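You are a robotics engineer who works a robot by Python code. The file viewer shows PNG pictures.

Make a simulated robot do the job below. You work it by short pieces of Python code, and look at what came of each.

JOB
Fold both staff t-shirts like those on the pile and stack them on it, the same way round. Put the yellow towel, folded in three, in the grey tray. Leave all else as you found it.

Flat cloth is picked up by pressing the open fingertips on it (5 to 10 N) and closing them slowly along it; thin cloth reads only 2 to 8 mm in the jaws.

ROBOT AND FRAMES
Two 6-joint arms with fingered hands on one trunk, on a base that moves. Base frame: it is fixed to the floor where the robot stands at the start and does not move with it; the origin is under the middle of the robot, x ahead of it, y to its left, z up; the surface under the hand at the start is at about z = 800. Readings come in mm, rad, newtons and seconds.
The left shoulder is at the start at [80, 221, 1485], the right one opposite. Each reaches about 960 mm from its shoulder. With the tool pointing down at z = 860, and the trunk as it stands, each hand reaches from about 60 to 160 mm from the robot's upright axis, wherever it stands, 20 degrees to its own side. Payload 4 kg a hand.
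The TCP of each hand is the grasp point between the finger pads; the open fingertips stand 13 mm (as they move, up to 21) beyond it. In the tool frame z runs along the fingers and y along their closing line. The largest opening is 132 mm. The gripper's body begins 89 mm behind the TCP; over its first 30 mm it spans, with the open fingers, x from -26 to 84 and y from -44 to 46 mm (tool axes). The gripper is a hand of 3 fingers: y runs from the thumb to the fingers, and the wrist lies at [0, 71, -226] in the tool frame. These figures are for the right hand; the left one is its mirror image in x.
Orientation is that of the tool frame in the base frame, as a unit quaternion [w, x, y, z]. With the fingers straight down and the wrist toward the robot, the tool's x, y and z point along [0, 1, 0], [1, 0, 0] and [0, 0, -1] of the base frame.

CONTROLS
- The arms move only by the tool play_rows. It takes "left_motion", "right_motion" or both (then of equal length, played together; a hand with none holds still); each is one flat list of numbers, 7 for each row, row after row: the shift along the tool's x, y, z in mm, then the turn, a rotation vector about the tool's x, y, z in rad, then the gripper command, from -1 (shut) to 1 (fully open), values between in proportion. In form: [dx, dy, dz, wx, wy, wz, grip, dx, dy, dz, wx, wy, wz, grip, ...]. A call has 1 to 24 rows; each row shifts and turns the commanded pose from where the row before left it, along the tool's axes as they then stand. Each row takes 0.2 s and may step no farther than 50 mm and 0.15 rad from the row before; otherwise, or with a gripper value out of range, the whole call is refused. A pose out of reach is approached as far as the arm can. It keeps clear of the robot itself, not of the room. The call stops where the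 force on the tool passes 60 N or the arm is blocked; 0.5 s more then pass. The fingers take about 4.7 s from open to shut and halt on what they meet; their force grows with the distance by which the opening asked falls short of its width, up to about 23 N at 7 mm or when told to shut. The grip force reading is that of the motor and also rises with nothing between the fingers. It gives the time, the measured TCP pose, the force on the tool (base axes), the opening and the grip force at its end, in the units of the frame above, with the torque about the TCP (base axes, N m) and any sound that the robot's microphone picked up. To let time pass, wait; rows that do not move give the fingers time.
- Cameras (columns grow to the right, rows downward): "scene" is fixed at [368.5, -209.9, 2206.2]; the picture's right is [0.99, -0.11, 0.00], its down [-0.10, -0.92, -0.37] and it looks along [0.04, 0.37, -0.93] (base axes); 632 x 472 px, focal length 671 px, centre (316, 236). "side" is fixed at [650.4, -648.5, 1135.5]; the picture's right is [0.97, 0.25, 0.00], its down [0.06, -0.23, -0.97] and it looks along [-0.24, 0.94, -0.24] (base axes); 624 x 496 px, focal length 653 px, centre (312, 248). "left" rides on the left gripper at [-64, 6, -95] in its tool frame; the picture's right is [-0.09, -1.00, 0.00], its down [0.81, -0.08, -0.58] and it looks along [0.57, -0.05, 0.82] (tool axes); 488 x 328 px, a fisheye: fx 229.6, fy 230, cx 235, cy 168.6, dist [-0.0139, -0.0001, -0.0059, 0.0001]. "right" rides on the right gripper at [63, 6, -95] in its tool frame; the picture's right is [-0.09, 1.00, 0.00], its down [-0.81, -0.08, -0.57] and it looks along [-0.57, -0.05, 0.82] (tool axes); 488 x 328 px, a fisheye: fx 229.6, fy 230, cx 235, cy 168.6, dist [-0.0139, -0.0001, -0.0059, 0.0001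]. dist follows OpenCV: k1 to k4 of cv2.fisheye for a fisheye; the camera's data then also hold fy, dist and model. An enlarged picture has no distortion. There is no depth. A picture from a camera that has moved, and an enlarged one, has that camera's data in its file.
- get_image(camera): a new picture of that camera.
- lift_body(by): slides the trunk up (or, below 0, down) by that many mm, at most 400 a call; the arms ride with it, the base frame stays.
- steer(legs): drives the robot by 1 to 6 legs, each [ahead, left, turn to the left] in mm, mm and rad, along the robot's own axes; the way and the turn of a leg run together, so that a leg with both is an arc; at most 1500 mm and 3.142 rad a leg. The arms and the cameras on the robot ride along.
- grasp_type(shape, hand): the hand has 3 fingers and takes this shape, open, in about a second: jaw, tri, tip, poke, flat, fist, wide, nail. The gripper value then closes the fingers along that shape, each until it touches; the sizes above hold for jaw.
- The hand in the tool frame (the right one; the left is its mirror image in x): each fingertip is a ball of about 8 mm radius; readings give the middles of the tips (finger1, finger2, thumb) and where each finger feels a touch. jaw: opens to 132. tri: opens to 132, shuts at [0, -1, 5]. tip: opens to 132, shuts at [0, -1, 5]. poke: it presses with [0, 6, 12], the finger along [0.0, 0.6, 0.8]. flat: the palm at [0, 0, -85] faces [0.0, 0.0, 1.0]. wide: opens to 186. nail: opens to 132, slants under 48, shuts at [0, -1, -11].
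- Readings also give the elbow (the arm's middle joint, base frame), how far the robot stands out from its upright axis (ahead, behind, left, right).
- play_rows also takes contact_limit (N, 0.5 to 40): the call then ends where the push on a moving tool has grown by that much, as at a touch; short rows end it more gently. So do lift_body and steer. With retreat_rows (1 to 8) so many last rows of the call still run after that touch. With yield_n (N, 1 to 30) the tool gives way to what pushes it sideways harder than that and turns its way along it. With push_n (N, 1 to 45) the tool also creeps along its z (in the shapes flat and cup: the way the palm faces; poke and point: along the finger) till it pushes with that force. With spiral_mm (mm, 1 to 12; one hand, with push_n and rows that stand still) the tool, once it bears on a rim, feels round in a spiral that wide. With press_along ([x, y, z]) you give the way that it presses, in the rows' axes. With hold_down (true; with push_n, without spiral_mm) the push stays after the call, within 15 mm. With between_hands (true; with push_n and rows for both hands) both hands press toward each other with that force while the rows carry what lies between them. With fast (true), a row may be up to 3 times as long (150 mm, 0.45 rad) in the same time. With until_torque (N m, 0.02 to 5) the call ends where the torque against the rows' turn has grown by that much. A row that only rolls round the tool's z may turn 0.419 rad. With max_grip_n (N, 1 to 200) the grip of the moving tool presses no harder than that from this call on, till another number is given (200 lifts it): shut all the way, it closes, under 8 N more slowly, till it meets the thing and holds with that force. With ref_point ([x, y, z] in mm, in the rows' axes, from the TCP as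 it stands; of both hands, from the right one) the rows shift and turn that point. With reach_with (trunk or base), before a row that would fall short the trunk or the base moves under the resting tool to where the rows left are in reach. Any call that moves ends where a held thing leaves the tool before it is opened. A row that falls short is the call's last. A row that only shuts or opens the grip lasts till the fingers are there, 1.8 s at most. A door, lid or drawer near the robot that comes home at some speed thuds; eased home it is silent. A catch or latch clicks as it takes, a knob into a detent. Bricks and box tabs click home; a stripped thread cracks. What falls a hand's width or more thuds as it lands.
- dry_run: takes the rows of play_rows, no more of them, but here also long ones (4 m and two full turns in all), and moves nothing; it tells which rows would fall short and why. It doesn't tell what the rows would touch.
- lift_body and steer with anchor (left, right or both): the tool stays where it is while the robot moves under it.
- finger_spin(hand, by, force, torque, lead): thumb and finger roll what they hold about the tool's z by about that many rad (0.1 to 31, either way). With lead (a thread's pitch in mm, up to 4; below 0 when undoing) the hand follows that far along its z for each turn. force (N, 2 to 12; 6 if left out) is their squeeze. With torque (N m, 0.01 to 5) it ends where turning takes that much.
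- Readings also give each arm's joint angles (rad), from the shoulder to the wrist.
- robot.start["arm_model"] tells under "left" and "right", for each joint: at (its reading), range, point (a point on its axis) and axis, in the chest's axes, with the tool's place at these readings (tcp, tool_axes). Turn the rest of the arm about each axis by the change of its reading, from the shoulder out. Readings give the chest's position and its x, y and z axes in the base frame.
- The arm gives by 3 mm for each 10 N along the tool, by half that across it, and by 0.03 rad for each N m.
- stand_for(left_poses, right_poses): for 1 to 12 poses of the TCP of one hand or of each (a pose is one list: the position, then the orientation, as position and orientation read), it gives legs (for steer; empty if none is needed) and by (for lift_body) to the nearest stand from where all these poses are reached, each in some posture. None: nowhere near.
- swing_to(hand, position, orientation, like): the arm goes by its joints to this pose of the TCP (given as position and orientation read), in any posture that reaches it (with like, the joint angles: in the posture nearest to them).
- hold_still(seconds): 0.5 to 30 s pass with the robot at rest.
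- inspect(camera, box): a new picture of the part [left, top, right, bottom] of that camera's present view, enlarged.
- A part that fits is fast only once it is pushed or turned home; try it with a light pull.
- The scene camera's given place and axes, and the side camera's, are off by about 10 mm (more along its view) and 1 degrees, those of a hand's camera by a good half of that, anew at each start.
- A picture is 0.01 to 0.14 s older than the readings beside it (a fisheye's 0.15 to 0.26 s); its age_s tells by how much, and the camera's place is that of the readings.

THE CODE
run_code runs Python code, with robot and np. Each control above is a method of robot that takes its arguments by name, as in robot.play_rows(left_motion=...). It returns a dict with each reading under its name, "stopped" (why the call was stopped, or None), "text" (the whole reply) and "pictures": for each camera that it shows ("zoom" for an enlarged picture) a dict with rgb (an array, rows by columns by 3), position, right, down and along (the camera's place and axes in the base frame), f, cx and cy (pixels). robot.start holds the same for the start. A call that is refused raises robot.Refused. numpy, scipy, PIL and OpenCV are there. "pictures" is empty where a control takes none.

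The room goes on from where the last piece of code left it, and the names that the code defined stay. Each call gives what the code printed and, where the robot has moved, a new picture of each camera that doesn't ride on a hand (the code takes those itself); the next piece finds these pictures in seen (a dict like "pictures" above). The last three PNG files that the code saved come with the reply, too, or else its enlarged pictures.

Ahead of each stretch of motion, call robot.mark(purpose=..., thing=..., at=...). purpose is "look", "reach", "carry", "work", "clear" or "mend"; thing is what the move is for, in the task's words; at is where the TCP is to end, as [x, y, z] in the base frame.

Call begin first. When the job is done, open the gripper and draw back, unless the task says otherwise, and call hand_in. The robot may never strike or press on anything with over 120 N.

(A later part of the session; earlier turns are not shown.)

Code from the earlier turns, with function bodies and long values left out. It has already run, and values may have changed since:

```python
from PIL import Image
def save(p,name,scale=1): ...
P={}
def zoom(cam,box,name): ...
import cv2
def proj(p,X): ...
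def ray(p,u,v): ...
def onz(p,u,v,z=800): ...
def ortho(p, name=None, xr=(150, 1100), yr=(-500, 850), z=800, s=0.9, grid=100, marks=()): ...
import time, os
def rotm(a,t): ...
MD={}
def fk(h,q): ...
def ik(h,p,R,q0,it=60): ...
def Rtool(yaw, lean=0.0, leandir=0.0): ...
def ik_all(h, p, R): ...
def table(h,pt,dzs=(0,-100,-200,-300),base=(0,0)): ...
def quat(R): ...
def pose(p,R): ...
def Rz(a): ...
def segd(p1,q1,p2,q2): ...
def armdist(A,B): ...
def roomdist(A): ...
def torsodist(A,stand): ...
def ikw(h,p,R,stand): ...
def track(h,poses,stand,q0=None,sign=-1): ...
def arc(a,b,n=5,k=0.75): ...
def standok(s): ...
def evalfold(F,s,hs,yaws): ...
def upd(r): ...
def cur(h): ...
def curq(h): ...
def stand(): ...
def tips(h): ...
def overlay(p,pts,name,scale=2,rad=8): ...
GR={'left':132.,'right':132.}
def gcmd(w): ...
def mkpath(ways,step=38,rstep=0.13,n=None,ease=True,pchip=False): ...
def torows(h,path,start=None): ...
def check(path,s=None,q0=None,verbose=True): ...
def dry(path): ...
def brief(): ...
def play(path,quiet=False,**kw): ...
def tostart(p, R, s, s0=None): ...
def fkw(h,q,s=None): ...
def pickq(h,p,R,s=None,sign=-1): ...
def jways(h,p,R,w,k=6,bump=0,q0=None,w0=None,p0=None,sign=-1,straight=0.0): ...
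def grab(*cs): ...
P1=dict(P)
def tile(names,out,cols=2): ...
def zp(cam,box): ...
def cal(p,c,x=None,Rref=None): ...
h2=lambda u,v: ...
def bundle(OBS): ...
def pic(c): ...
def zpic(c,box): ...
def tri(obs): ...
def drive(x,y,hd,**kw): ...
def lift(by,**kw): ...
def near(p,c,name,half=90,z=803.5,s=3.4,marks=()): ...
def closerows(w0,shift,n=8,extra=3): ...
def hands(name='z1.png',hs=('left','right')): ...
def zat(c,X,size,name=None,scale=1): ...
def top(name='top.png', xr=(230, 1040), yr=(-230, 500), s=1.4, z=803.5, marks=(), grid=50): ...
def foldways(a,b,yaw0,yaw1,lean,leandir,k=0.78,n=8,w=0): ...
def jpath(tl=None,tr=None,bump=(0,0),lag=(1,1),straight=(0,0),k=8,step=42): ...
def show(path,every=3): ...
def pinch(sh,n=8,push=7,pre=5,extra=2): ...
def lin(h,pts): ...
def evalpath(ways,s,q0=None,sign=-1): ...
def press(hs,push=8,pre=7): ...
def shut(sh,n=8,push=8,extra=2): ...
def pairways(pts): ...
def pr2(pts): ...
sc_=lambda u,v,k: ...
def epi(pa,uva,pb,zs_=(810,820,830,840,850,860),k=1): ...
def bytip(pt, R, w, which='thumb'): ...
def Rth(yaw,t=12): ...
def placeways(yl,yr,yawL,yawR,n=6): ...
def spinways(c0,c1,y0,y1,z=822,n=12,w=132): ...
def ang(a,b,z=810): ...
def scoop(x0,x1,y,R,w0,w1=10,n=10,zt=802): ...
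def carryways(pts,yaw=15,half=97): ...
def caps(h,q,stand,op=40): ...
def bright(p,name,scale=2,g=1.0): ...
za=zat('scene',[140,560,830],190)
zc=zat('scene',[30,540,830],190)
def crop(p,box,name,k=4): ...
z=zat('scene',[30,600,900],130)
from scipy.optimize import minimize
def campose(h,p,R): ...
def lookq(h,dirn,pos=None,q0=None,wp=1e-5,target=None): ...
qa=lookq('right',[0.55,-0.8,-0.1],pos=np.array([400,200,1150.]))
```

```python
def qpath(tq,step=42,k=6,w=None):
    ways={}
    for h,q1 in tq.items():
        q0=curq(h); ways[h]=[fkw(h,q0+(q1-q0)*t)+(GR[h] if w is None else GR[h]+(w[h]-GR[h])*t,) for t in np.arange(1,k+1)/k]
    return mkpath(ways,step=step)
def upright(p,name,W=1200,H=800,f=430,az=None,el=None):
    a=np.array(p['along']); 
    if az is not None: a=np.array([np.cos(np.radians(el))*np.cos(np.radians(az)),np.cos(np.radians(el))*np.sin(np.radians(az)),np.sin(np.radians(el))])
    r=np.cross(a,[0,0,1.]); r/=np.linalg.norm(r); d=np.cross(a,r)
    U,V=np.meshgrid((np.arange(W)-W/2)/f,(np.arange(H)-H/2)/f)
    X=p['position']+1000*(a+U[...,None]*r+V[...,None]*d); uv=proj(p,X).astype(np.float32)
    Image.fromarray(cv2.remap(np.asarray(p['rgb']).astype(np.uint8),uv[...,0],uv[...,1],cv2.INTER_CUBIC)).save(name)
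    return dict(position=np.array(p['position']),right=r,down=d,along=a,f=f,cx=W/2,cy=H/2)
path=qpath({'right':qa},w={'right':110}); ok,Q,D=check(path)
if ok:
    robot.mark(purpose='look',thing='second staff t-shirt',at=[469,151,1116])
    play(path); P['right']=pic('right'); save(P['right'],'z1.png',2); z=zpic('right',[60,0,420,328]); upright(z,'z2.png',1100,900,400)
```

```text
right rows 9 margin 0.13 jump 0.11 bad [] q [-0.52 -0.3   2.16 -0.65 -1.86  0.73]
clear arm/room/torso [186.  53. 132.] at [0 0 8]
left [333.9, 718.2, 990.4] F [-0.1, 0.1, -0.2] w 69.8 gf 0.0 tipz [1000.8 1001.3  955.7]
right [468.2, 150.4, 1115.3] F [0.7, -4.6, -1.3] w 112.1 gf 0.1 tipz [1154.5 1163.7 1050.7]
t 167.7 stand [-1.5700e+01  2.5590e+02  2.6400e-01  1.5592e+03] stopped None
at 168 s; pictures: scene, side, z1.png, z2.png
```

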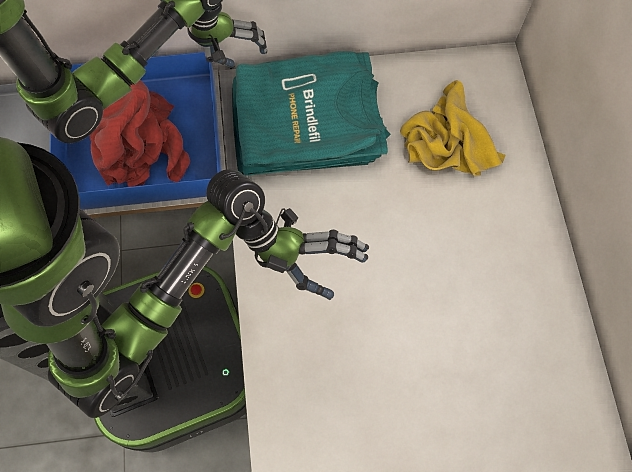

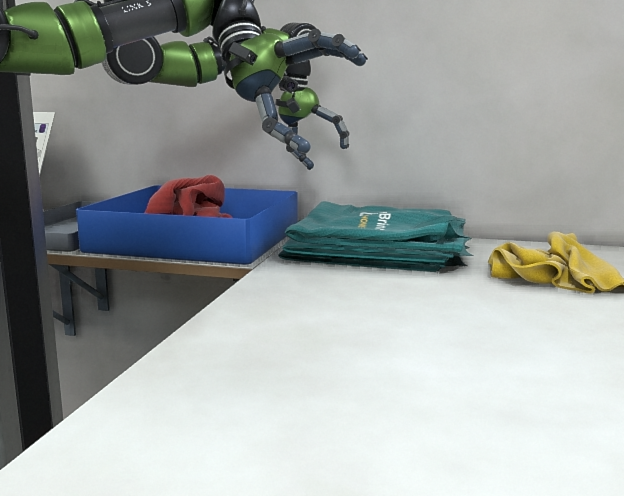

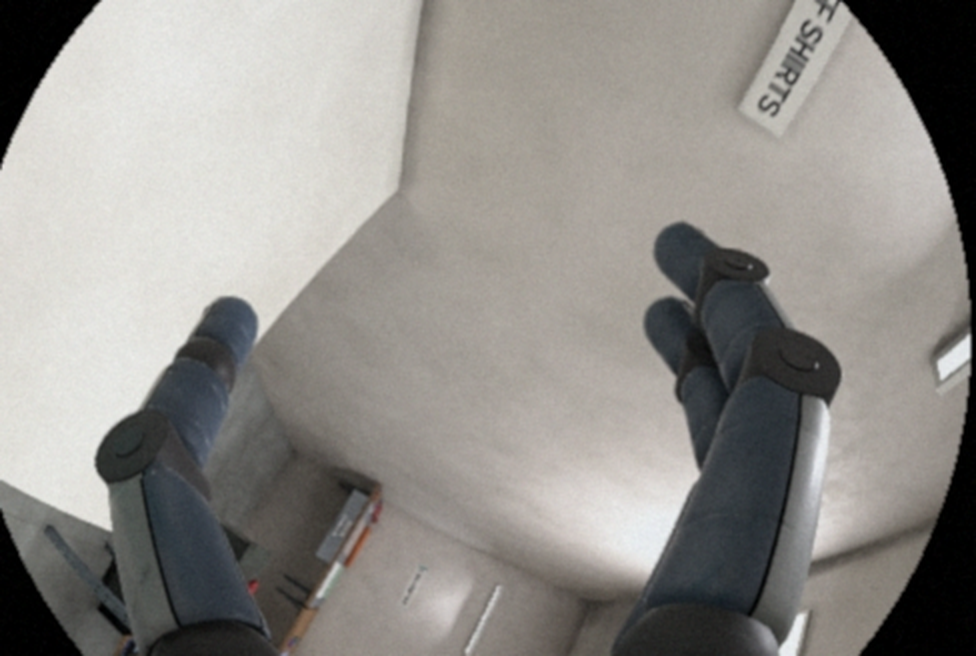

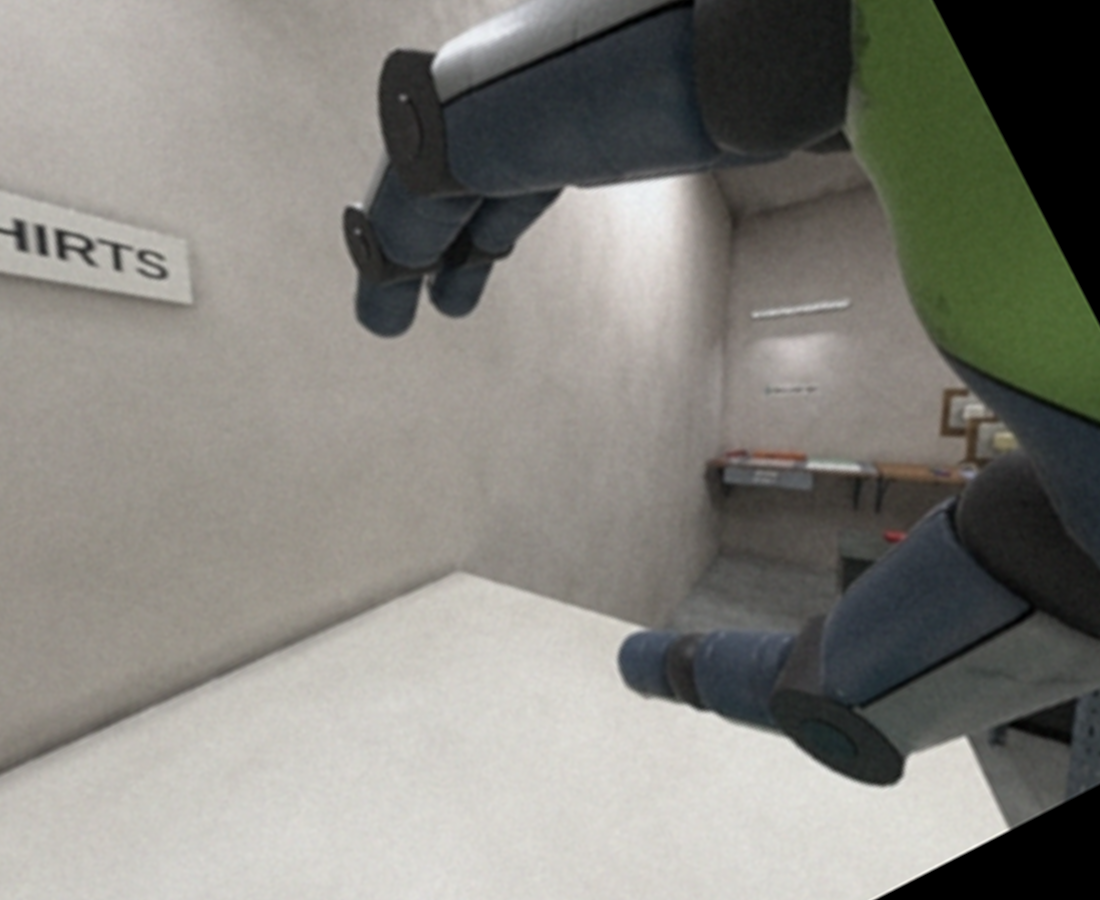

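```python
qb=qa.copy(); qb[0]=1.2; qb[1]=-0.15; qb[2]=2.15
path=qpath({'right':qb},step=46); ok,Q,D=check(path); print([np.round(v,2) for v in campose('right',*fkw('right',qb))]); show(path)
if ok and D.min()>20:
    robot.mark(purpose='look',thing='second staff t-shirt',at=[float(v) for v in fkw('right',qb)[0]])
    play(path); P['right']=pic('right'); upright(P['right'],'z1.png',1260,900,420); z=zpic('right',[130,40,350,300]); upright(z,'z2.png',1200,900,900)
```

```text
right rows 16 margin 0.15 jump 0.12 bad [] q [ 1.2  -0.15  2.15 -0.65 -1.86  0.74]
clear arm/room/torso [288.  53. 102.] at [0 0 6]
[array([ 287.87, -293.33, 1175.73]), array([-0.89, -0.45, -0.13])]
right [[473, 132, 1117], [486, 9, 1127], [456, -119, 1135], [385, -229, 1144], [282, -309, 1153], [188, -346, 1160]]
left [333.9, 717.6, 990.7] F [-0.4, 0.2, -0.2] w 69.8 gf 0.0 tipz [1001.1 1001.6  956. ]
right [185.9, -344.5, 1158.3] F [-3.4, -2.0, 0.3] w 112.1 gf 0.1 tipz [1202.9 1209.3 1090.2]
t 172.2 stand [-1.5700e+01  2.5590e+02  2.6400e-01  1.5592e+03] stopped None
at 172 s; pictures: scene, side, z1.png, z2.png
```

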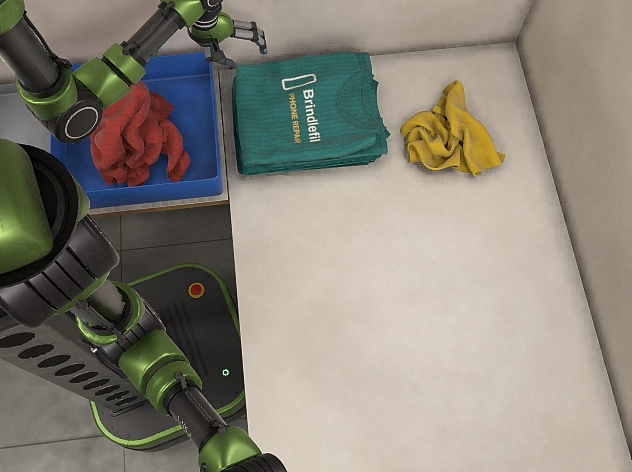

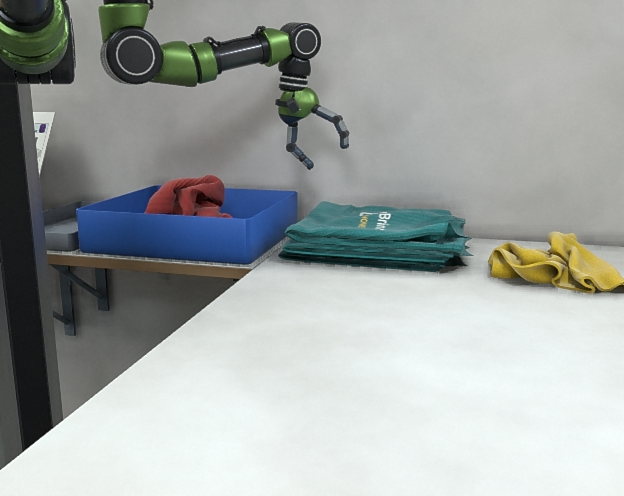

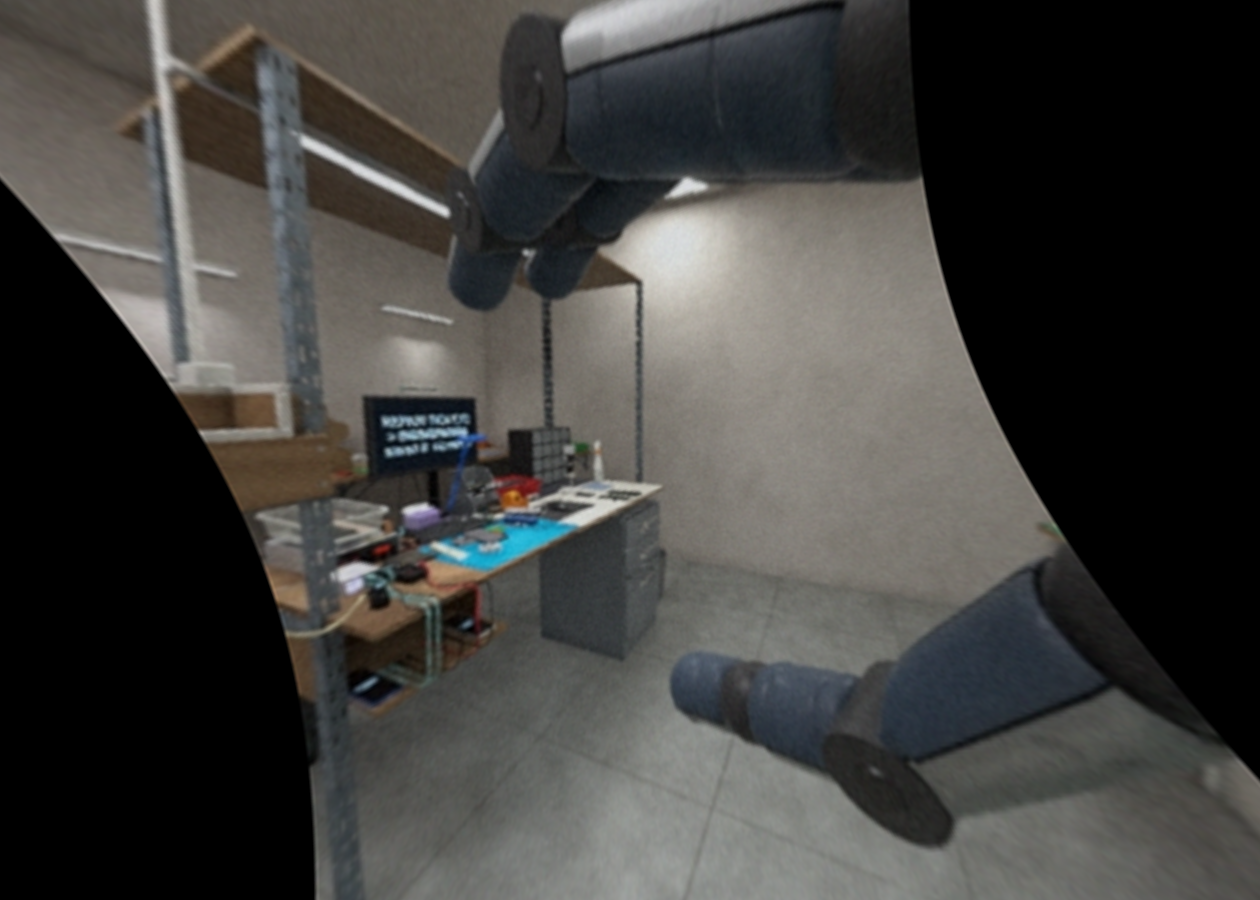

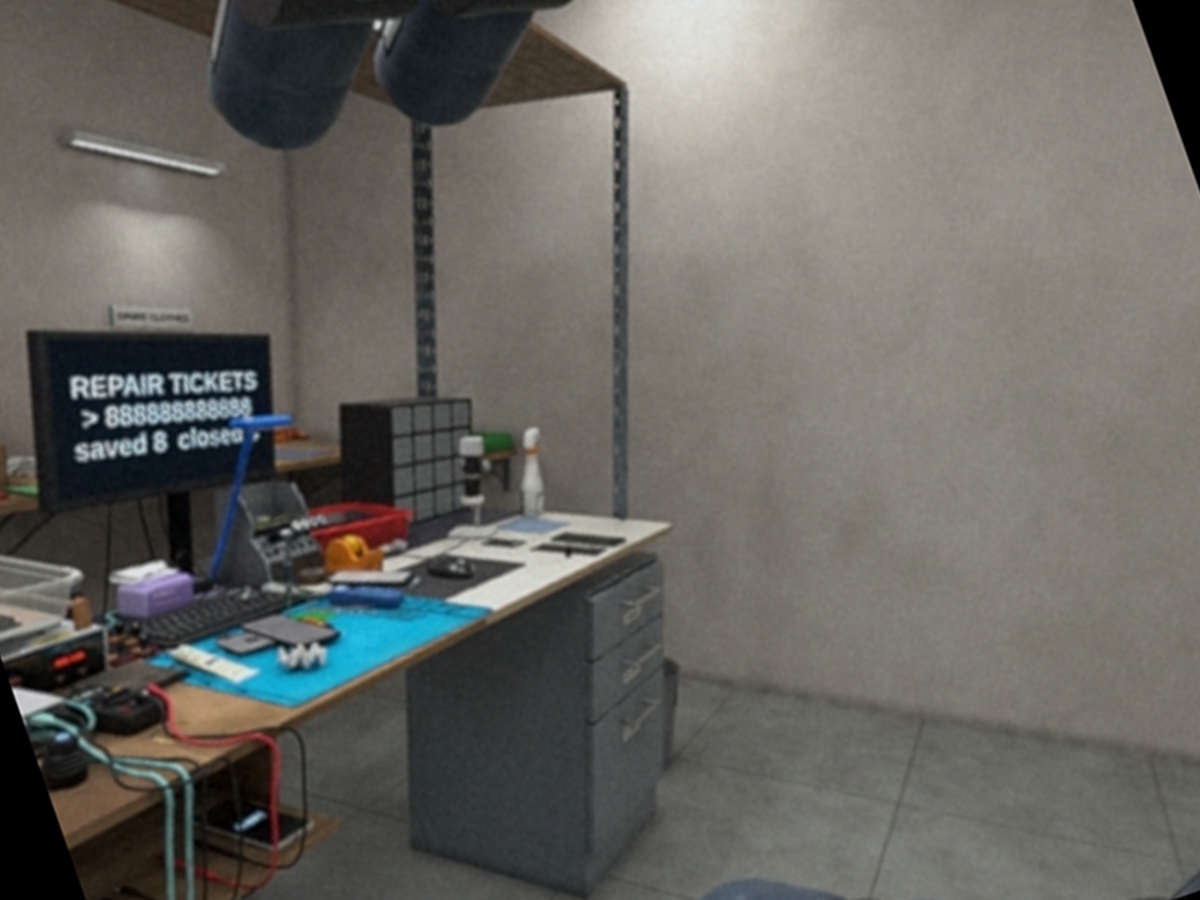

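```python
pr_=P['right']; U=upright(pr_,'a.png',1260,900,420)
def lookat(p,U,uv,half,name):
    X=U['position']+ray(U,*uv)*2000; u,v=proj(p,X); z=zpic('right',[max(u-half,0),max(v-half,0),min(u+half,488),min(v+half,328)]); upright(z,name,630,560,z['f']*1.35)
lookat(pr_,U,(490,450),28,'a.png'); lookat(pr_,U,(340,470),35,'b.png'); lookat(pr_,U,(1040,530),50,'c.png'); lookat(pr_,U,(300,760),60,'d.png'); tile([n+'.png' for n in 'abcd'],'z1.png')
```

```text
at 172 s; pictures: z1.png
```

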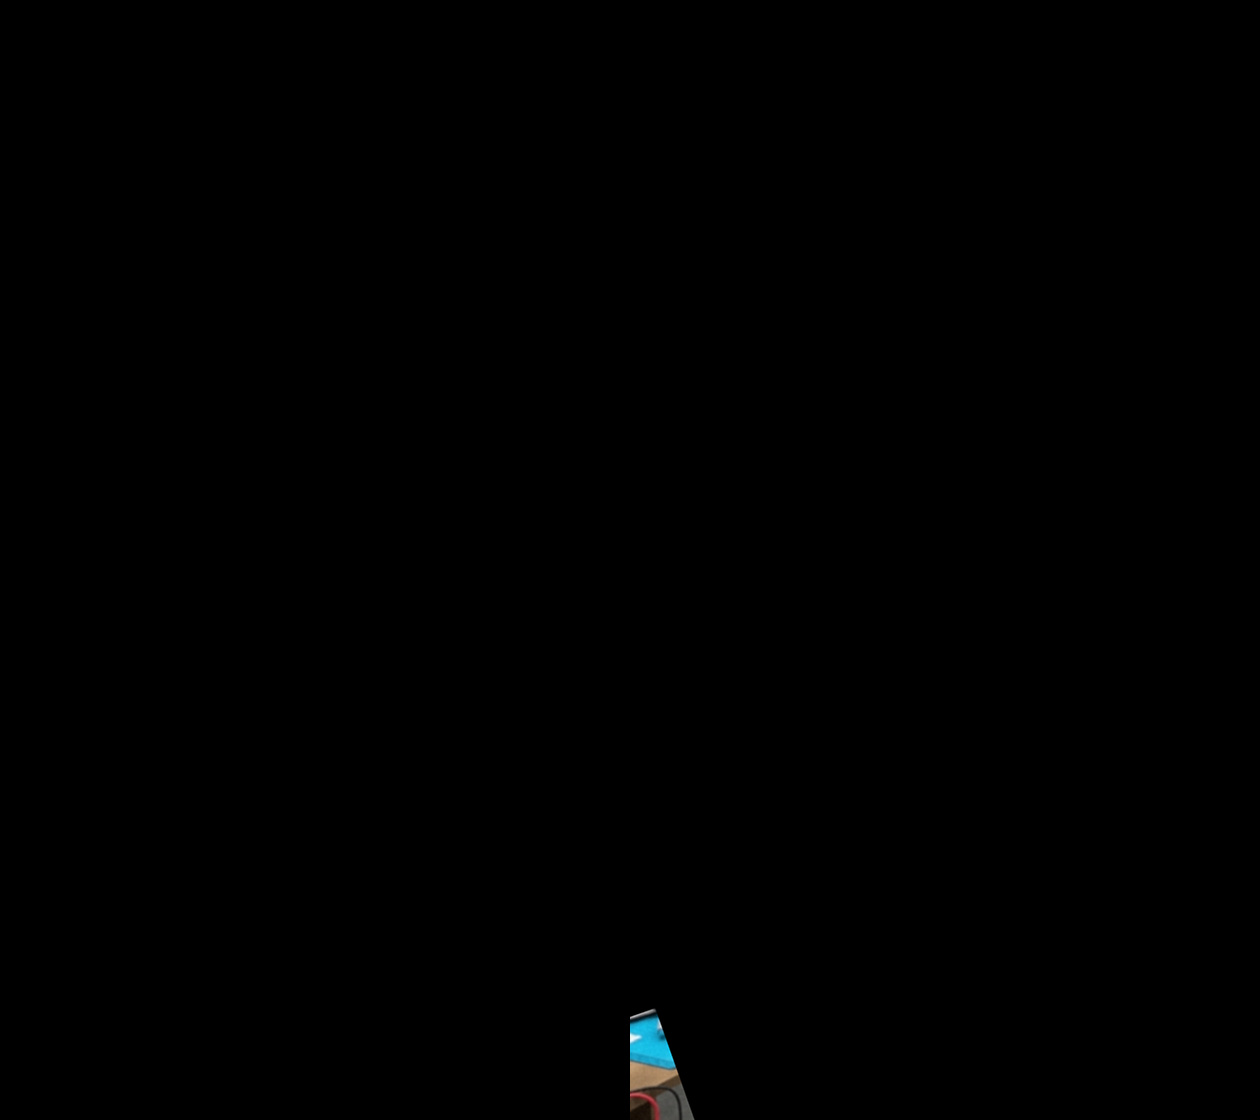

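```python
def lookat(p,U,uv,half,name,h='right'):
    d=ray(U,*uv); X=U['position']+d*2000; u,v=proj(p,X); z=zpic(h,[max(u-half,0),max(v-half,0),min(u+half,488),min(v+half,328)])
    upright(z,name,630,560,280/np.tan(half/230),az=np.degrees(np.arctan2(d[1],d[0])),el=np.degrees(np.arcsin(d[2])))
lookat(pr_,U,(490,450),22,'a.png'); lookat(pr_,U,(340,470),30,'b.png'); lookat(pr_,U,(1040,530),50,'c.png'); lookat(pr_,U,(300,700),60,'d.png'); tile([n+'.png' for n in 'abcd'],'z1.png')
```

```text
at 172 s; pictures: z1.png
```

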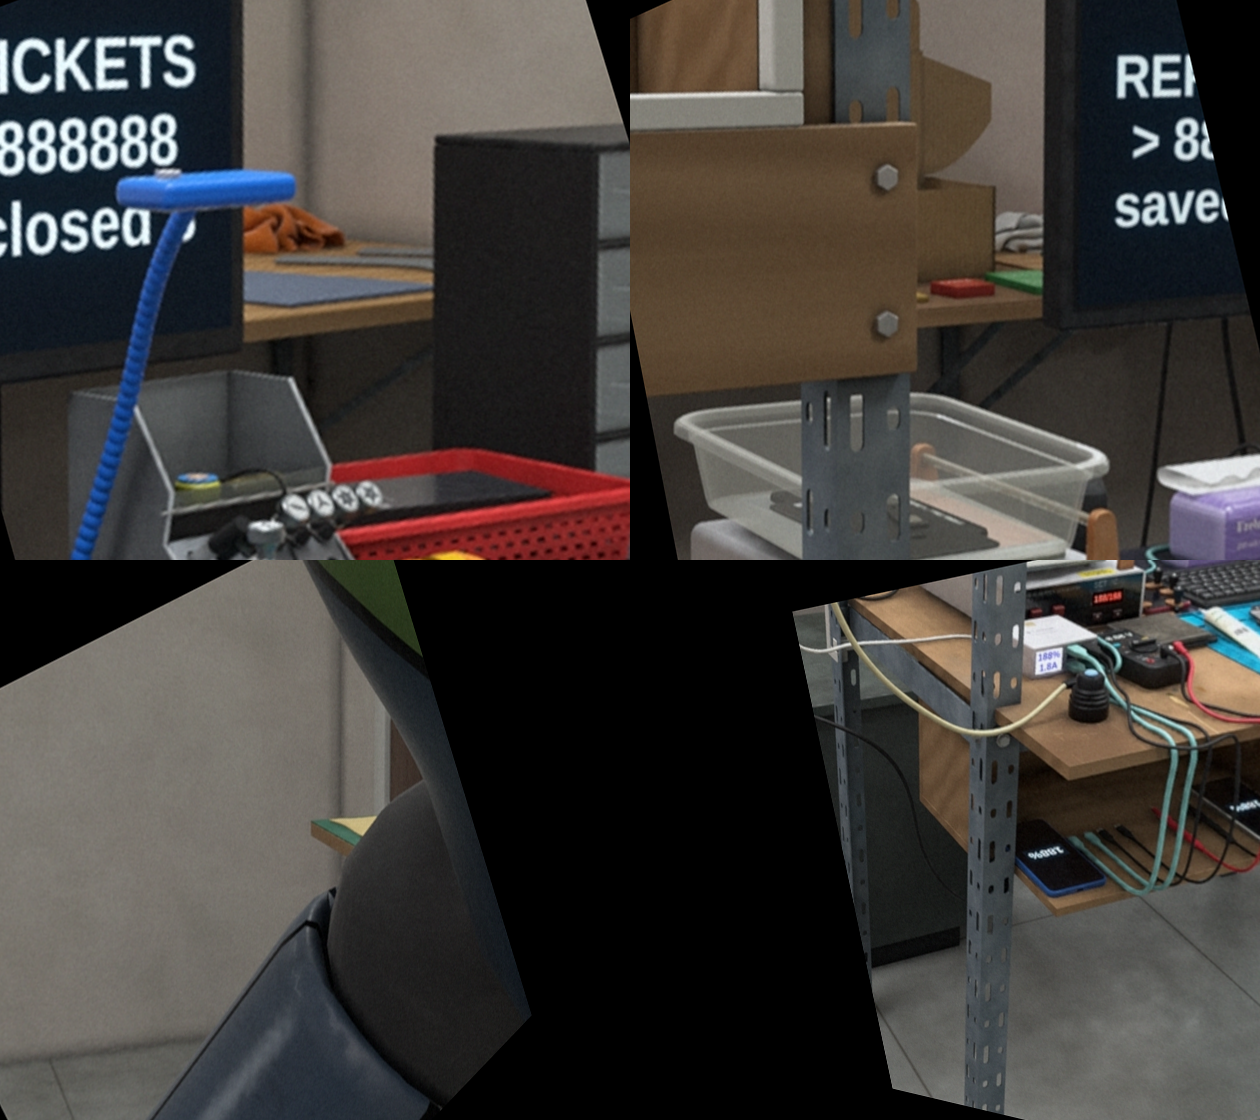

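```python
robot.mark(purpose='reach',thing='red t-shirt in the bin',at=[30,510,960])
drive(-20,40,np.radians(45))
P['left']=pic('left'); save(P['left'],'z1.png',2)
for yaw in range(-180,180,20):
    so=[(np.round(a[0],1).tolist(),round(a[1],2)) for a in ikw('left',[20,505,815],Rtool(yaw),stand()) if a[0][4]<0]; print(yaw,so)
```

```text
left [57.7, 615.4, 991.3] F [0.5, -0.1, 0.3] w 69.9 gf 0.1 tipz [1001.7 1002.2  956.6]
right [449.9, -382.8, 1157.3] F [-1.9, -2.6, 0.3] w 112.1 gf 0.0 tipz [1201.8 1208.2 1089.2]
t 174.6 stand [-2.1700e+01  4.4600e+01  7.7800e-01  1.5592e+03] stopped None
-180 [([0.5, -0.2, 1.5, 0.7, -1.1, 1.6], np.float64(0.86))]
-160 [([0.5, -0.3, 1.5, 0.7, -0.9, 1.9], np.float64(0.85))]
-140 [([0.4, -0.3, 1.6, 0.5, -0.6, 2.4], np.float64(0.64))]
-120 []
-100 [([0.2, -0.3, 1.6, -0.5, -0.6, -2.4], np.float64(0.62))]
-80 [([0.1, -0.3, 1.5, -0.7, -0.9, -1.9], np.float64(0.85))]
-60 [([0.0, -0.2, 1.5, -0.7, -1.1, -1.6], np.float64(0.87))]
-40 [([0.0, -0.2, 1.4, -0.7, -1.4, -1.3], np.float64(0.64))]
-20 [([0.0, -0.1, 1.4, -0.6, -1.6, -1.1], np.float64(0.44))]
0 [([0.1, -0.1, 1.3, -0.5, -1.7, -0.8], np.float64(0.28))]
20 [([0.1, -0.0, 1.3, -0.4, -1.8, -0.6], np.float64(0.16))]
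40 [([0.2, 0.0, 1.2, -0.2, -1.9, -0.3], np.float64(0.09))]
60 [([0.3, 0.0, 1.2, -0.0, -1.9, -0.0], np.float64(0.06))]
80 [([0.3, 0.0, 1.2, 0.2, -1.9, 0.3], np.float64(0.08))]
100 [([0.4, -0.0, 1.3, 0.4, -1.9, 0.6], np.float64(0.16))]
120 [([0.5, -0.1, 1.3, 0.5, -1.7, 0.8], np.float64(0.27))]
140 [([0.5, -0.1, 1.4, 0.6, -1.6, 1.1], np.float64(0.43))]
160 [([0.5, -0.2, 1.4, 0.7, -1.4, 1.3], np.float64(0.63))]
at 175 s; pictures: scene, side, z1.png
```

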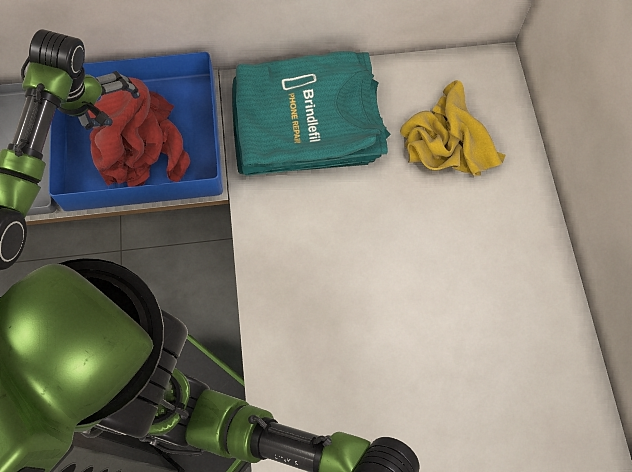

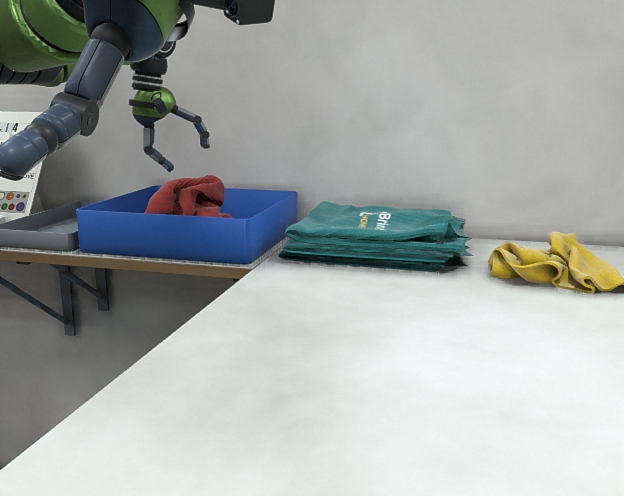

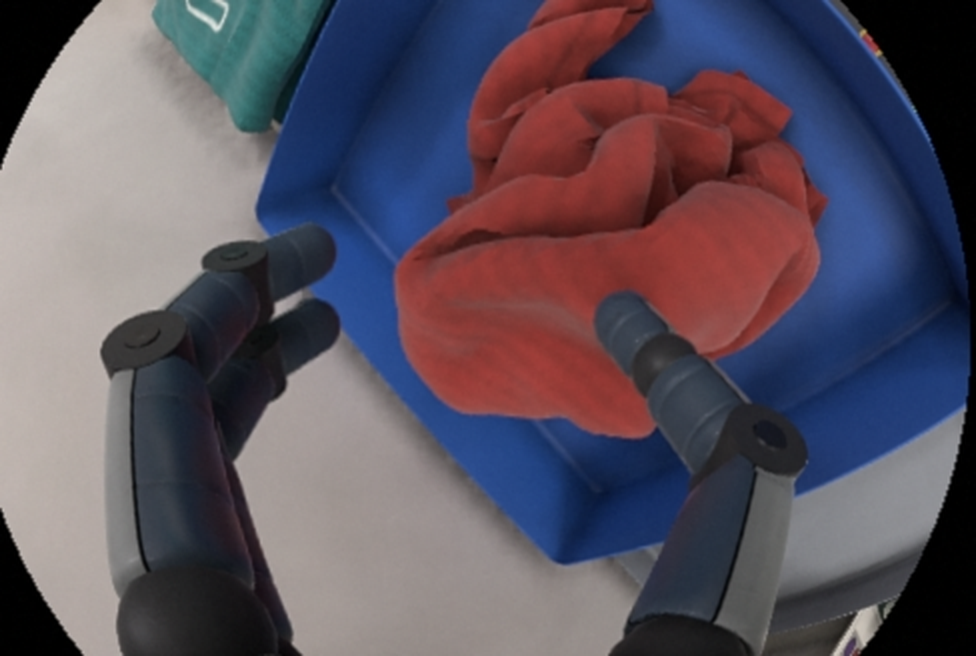

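```python
path=jpath(([25,500,945],Rtool(-10,5,0),44),([360,-30,1080],Rtool(60,60,60),70),straight=(.7,.5))
ok,Q,D=check(path); show(path)
if ok and D.min()>20:
    play(path); P['left']=pic('left'); save(P['left'],'z1.png',2)
    u,v=proj(P['left'],[35,510,815]); zl=zpic('left',[u-85,v-75,u+85,v+75]); bright(zl,'z2.png',2.4)
```

```text
left rows 22 margin 0.08 jump 0.03 bad [] q [ 0.09 -0.21  1.86 -0.56 -1.93 -1.16]
right rows 22 margin 0.07 jump 0.13 bad [] q [ 1.66 -0.66  2.38  0.33 -1.83 -1.86]
clear arm/room/torso [128. 164.  59.] at [21  0 11]
left [[57, 613, 990], [54, 598, 984], [51, 581, 977], [46, 564, 969], [41, 547, 963], [36, 530, 956], [30, 513, 950], [25, 500, 945]]
right [[449, -378, 1153], [443, -343, 1127], [437, -298, 1103], [427, -245, 1085], [414, -186, 1074], [397, -127, 1071], [377, -70, 1075], [360, -30, 1080]]
left [23.6, 501.2, 944.5] F [0.0, 0.1, -0.4] w 44.3 gf 0.1 tipz [934.  934.9 930.4]
right [359.1, -28.6, 1080.0] F [2.3, -0.8, -0.6] w 69.2 gf 0.1 tipz [1106.2 1106.6 1031.6]
t 180.3 stand [-2.1700e+01  4.4700e+01  7.7800e-01  1.5592e+03] stopped None
at 180 s; pictures: scene, side, z1.png, z2.png
```

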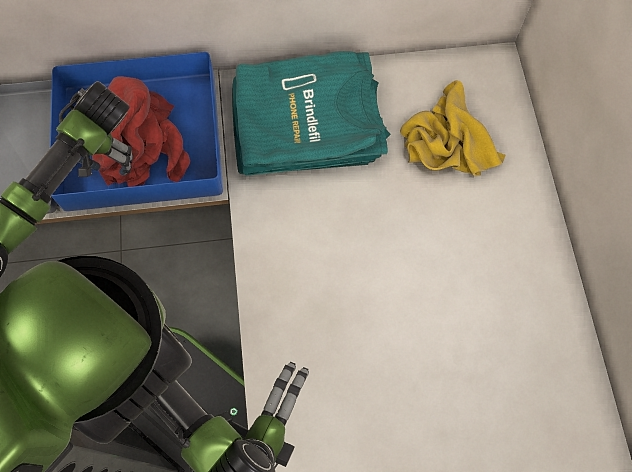

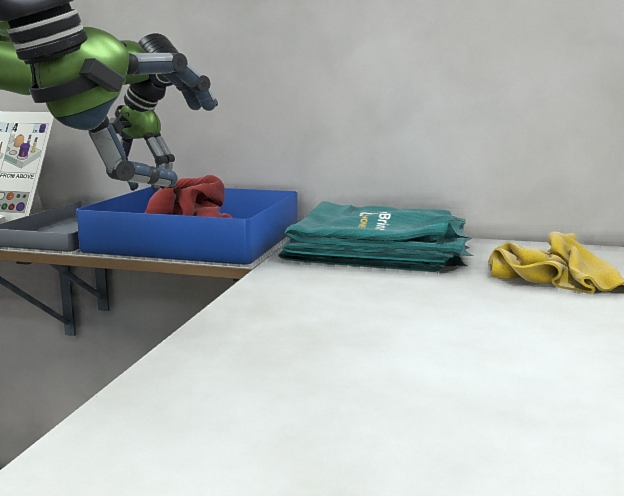

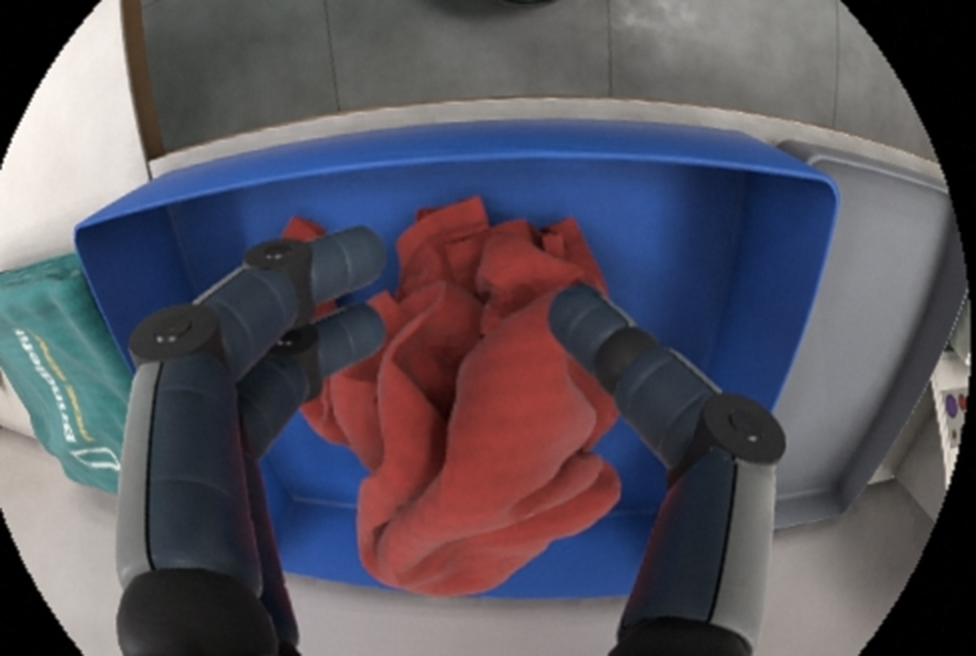

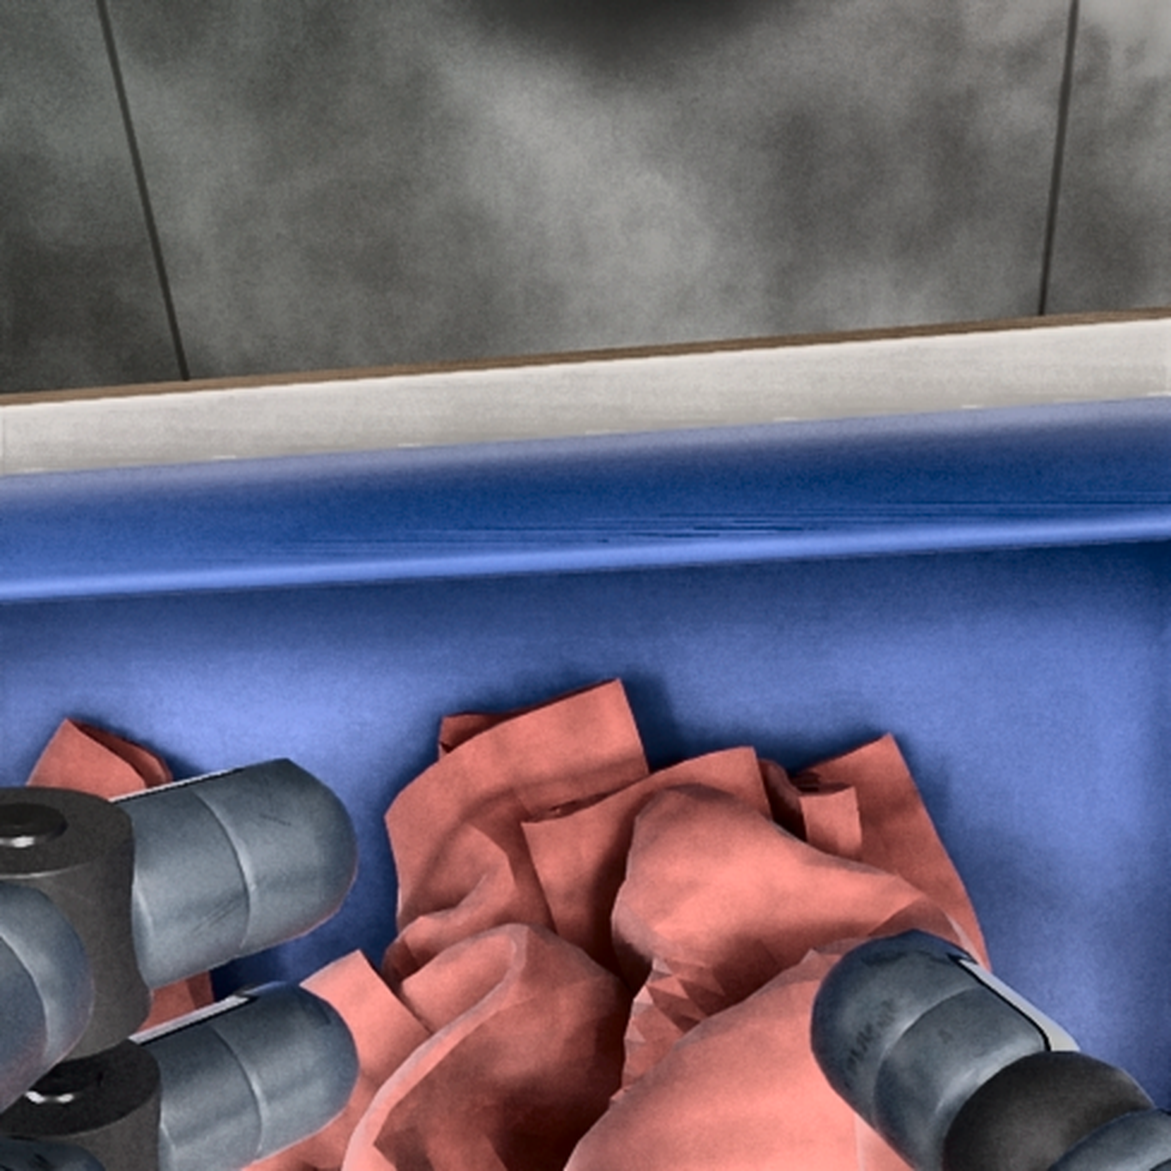

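```python
for n,a,b in [('B',(620,680),(683,675)),('B2',(388,816),(997,508)),('B3',(442,716),(916,636)),('A',(891,734),(365,652)),('C',(752,747),(520,620)),('C2',(523,823),(800,514)),('U',(358,950),(1003,335))]:
    X,e=tri([(zl,sc_(*a,2.4)),(zc,sc_(*b,2))]); print(n,np.round(X),e)
print(np.round(onz(zl,*sc_(600,555,2.4),887)))
```

```text
B [ 31. 513. 813.] [1.9, 1.9]
B2 [ 79. 538. 810.] [0.8, 0.8]
B3 [ 66. 519. 808.] [0.8, 0.8]
A [-19. 527. 806.] [1.5, 1.5]
C [  7. 526. 813.] [1.2, 1.2]
C2 [ 51. 538. 816.] [0.6, 0.6]
U [ 85. 559. 827.] [0.4, 0.4]
[ 24. 473. 887.]
at 180 s; pictures: none, as the robot has not moved
```

```python
print(tri([(zl,sc_(68,718,2.4)),(za,sc_(700,788,2))]))
for uv in [(535,600),(895,470),(780,300),(560,420),(590,600)]: print(uv,np.round(onz(za,*sc_(*uv,2),820)))
path=mkpath({'left':[([90,515,935],Rtool(-15,5,0),55),([152,532,885],Rtool(-20,0,0),66)]},step=30); ok,Q,D=check(path)
if ok:
    play(path); P['left']=pic('left'); save(P['left'],'z1.png',2); near(P['left'],(155,535),'z2.png',z=820,marks=tips('left'),s=4.5)
```

```text
(array([142.36190365, 517.19130726, 805.97017657]), [1.3, 1.3])
(535, 600) [122. 546. 820.]
(895, 470) [177. 561. 820.]
(780, 300) [161. 593. 820.]
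(560, 420) [127. 576. 820.]
(590, 600) [130. 545. 820.]
left rows 7 margin 0.07 jump 0.13 bad [] q [-0.14  0.13  1.3  -0.59 -1.82 -1.02]
clear arm/room/torso [120. 168.  81.] at [6 6 0]
left [152.4, 532.1, 885.0] F [0.4, -0.4, -0.3] w 64.6 gf 0.1 tipz [872.2 871.8 873.2]
right [359.5, -28.7, 1079.9] F [2.5, -0.9, -0.7] w 69.2 gf 0.1 tipz [1106.1 1106.5 1031.5]
t 182.2 stand [-2.1700e+01  4.4700e+01  7.7800e-01  1.5592e+03] stopped None
at 182 s; pictures: scene, side, z1.png, z2.png
```

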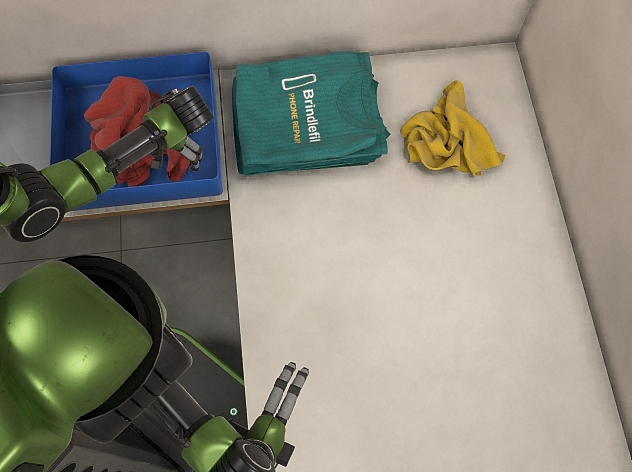

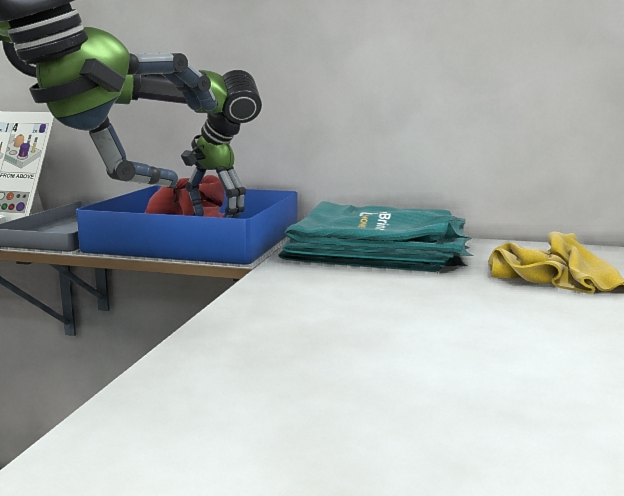

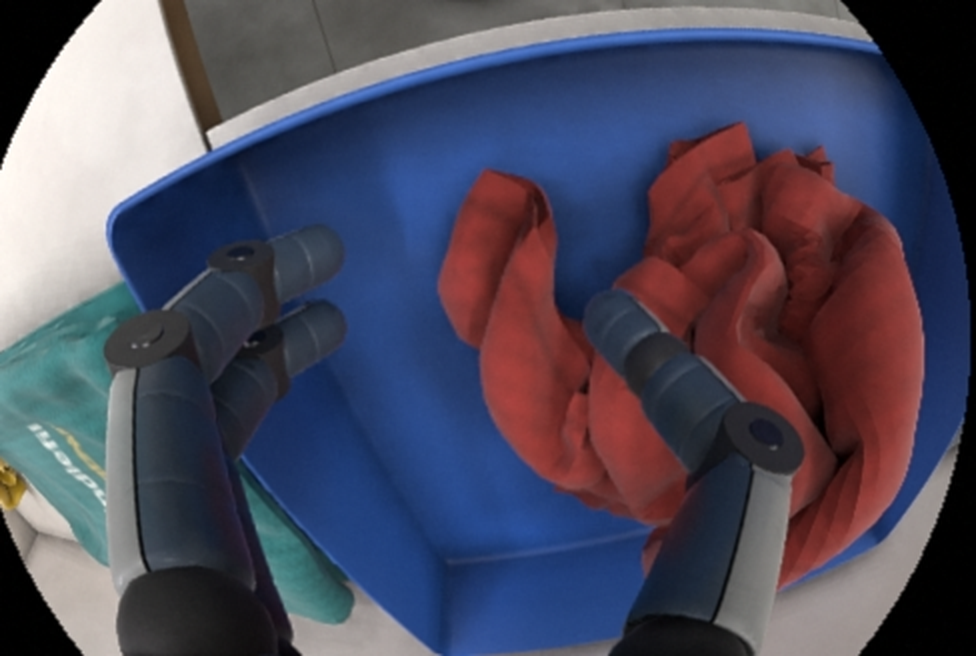

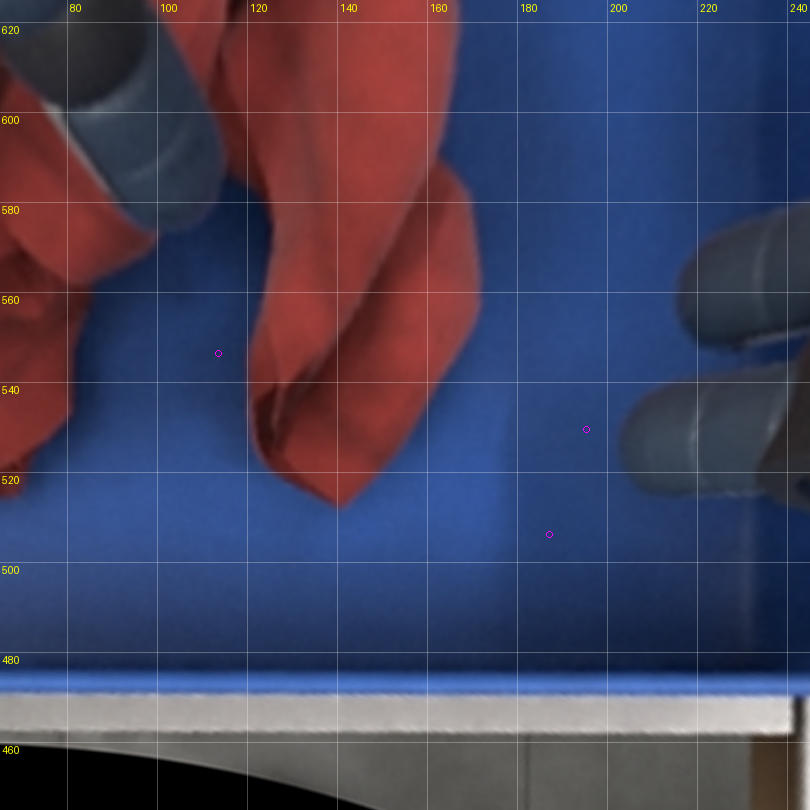

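```python
Rg=Rtool(-22)
path=mkpath({'left':[([144,539,850],Rg,58),([143,540,826],Rg,58)]},step=22); check(path); play(path,quiet=True)
press(('left',),3,6)
robot.mark(purpose='work',thing='red t-shirt, pinch its corner',at=[143,540,817])
shut({'left':0},n=9,push=3)
P['left']=pic('left'); save(P['left'],'z1.png',2)
```

```text
left rows 5 margin 0.21 jump 0.07 bad [] q [-0.12  0.19  1.05 -0.59 -1.63 -0.96]
clear arm/room/torso [120. 109.  82.] at [0 4 0]
touch {'left': ([807.0, 806.8, 807.9], -0.7)}
left [143.5, 540.1, 815.6] F [0.4, -0.6, 3.2] w 9.4 gf 23.1 tipz [804.7 804.4 806.2]
right [359.3, -29.1, 1080.5] F [2.3, -0.7, -0.3] w 69.2 gf 0.0 tipz [1106.7 1107.2 1032.1]
t 190.0 stand [-2.1700e+01  4.4700e+01  7.7800e-01  1.5592e+03] stopped None
at 190 s; pictures: scene, side, z1.png
```

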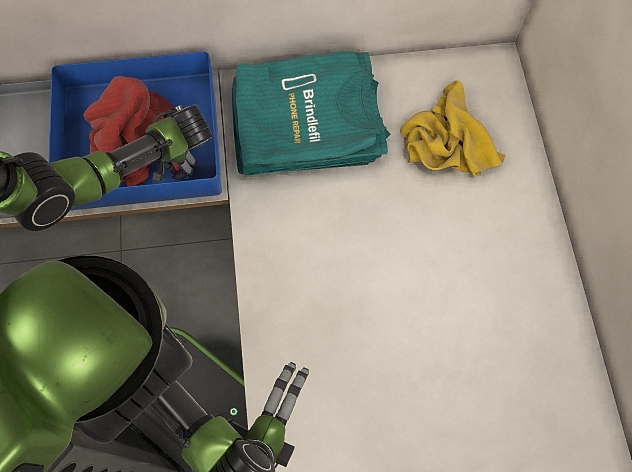

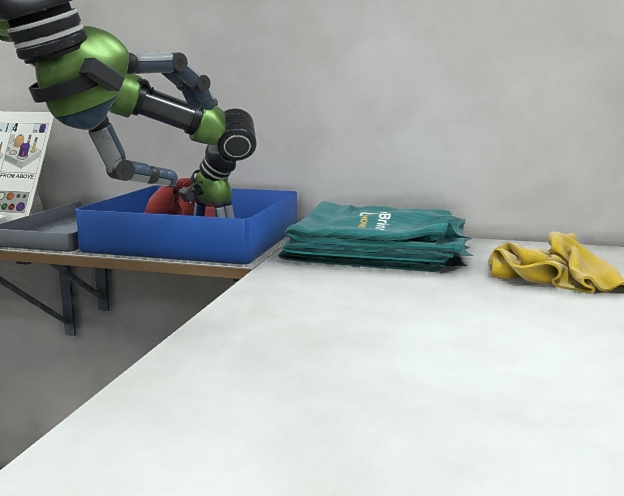

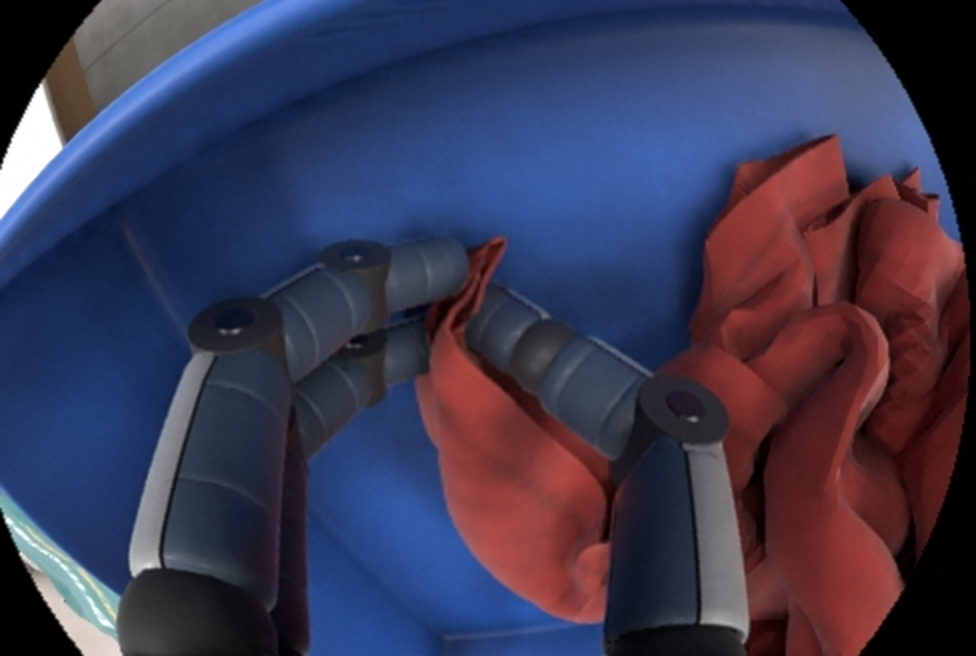

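```python
robot.mark(purpose='carry',thing='red t-shirt, out of the bin',at=[120,590,1720])
ways=[([140,548,870],Rtool(-22,3,68),0),([125,580,1000],Rtool(-24,20,66),0),([105,600,1180],Rtool(-28,42,62),0),([100,605,1370],Rtool(-32,68,58),0),([105,605,1550],Rtool(-33,92,57),0),([115,600,1700],Rtool(-34,108,56),0)]
path=mkpath({'left':ways},step=36); ok,Q,D=check(path); dry(path)
if ok and D.min()>20:
    play({'left':path['left'][:16]}); zat('side',[100,600,1050],620,'z1.png',1.6)
```

```text
left rows 27 margin 0.04 jump 0.17 bad [14, 15, 16, 17, 18, 19, 20, 21, 22, 23, 24, 25, 26] q [-0.11 -0.16  2.53 -0.97 -1.65 -1.3 ]
clear arm/room/torso [120. 115.  82.] at [2 0 0]
dry: left hand would fall short: row 8, 9, 10, 11, 12, 13, 14 (row 8: joint 3 at its end (1 is at the shoulder); short by 53.0 mm and 0.122 rad; the last pose is in reach with the trunk moved by -150.0 mm; with reach_with the robot looks for a place from which the rows are in reach)
at 190 s; pictures: scene, side
```

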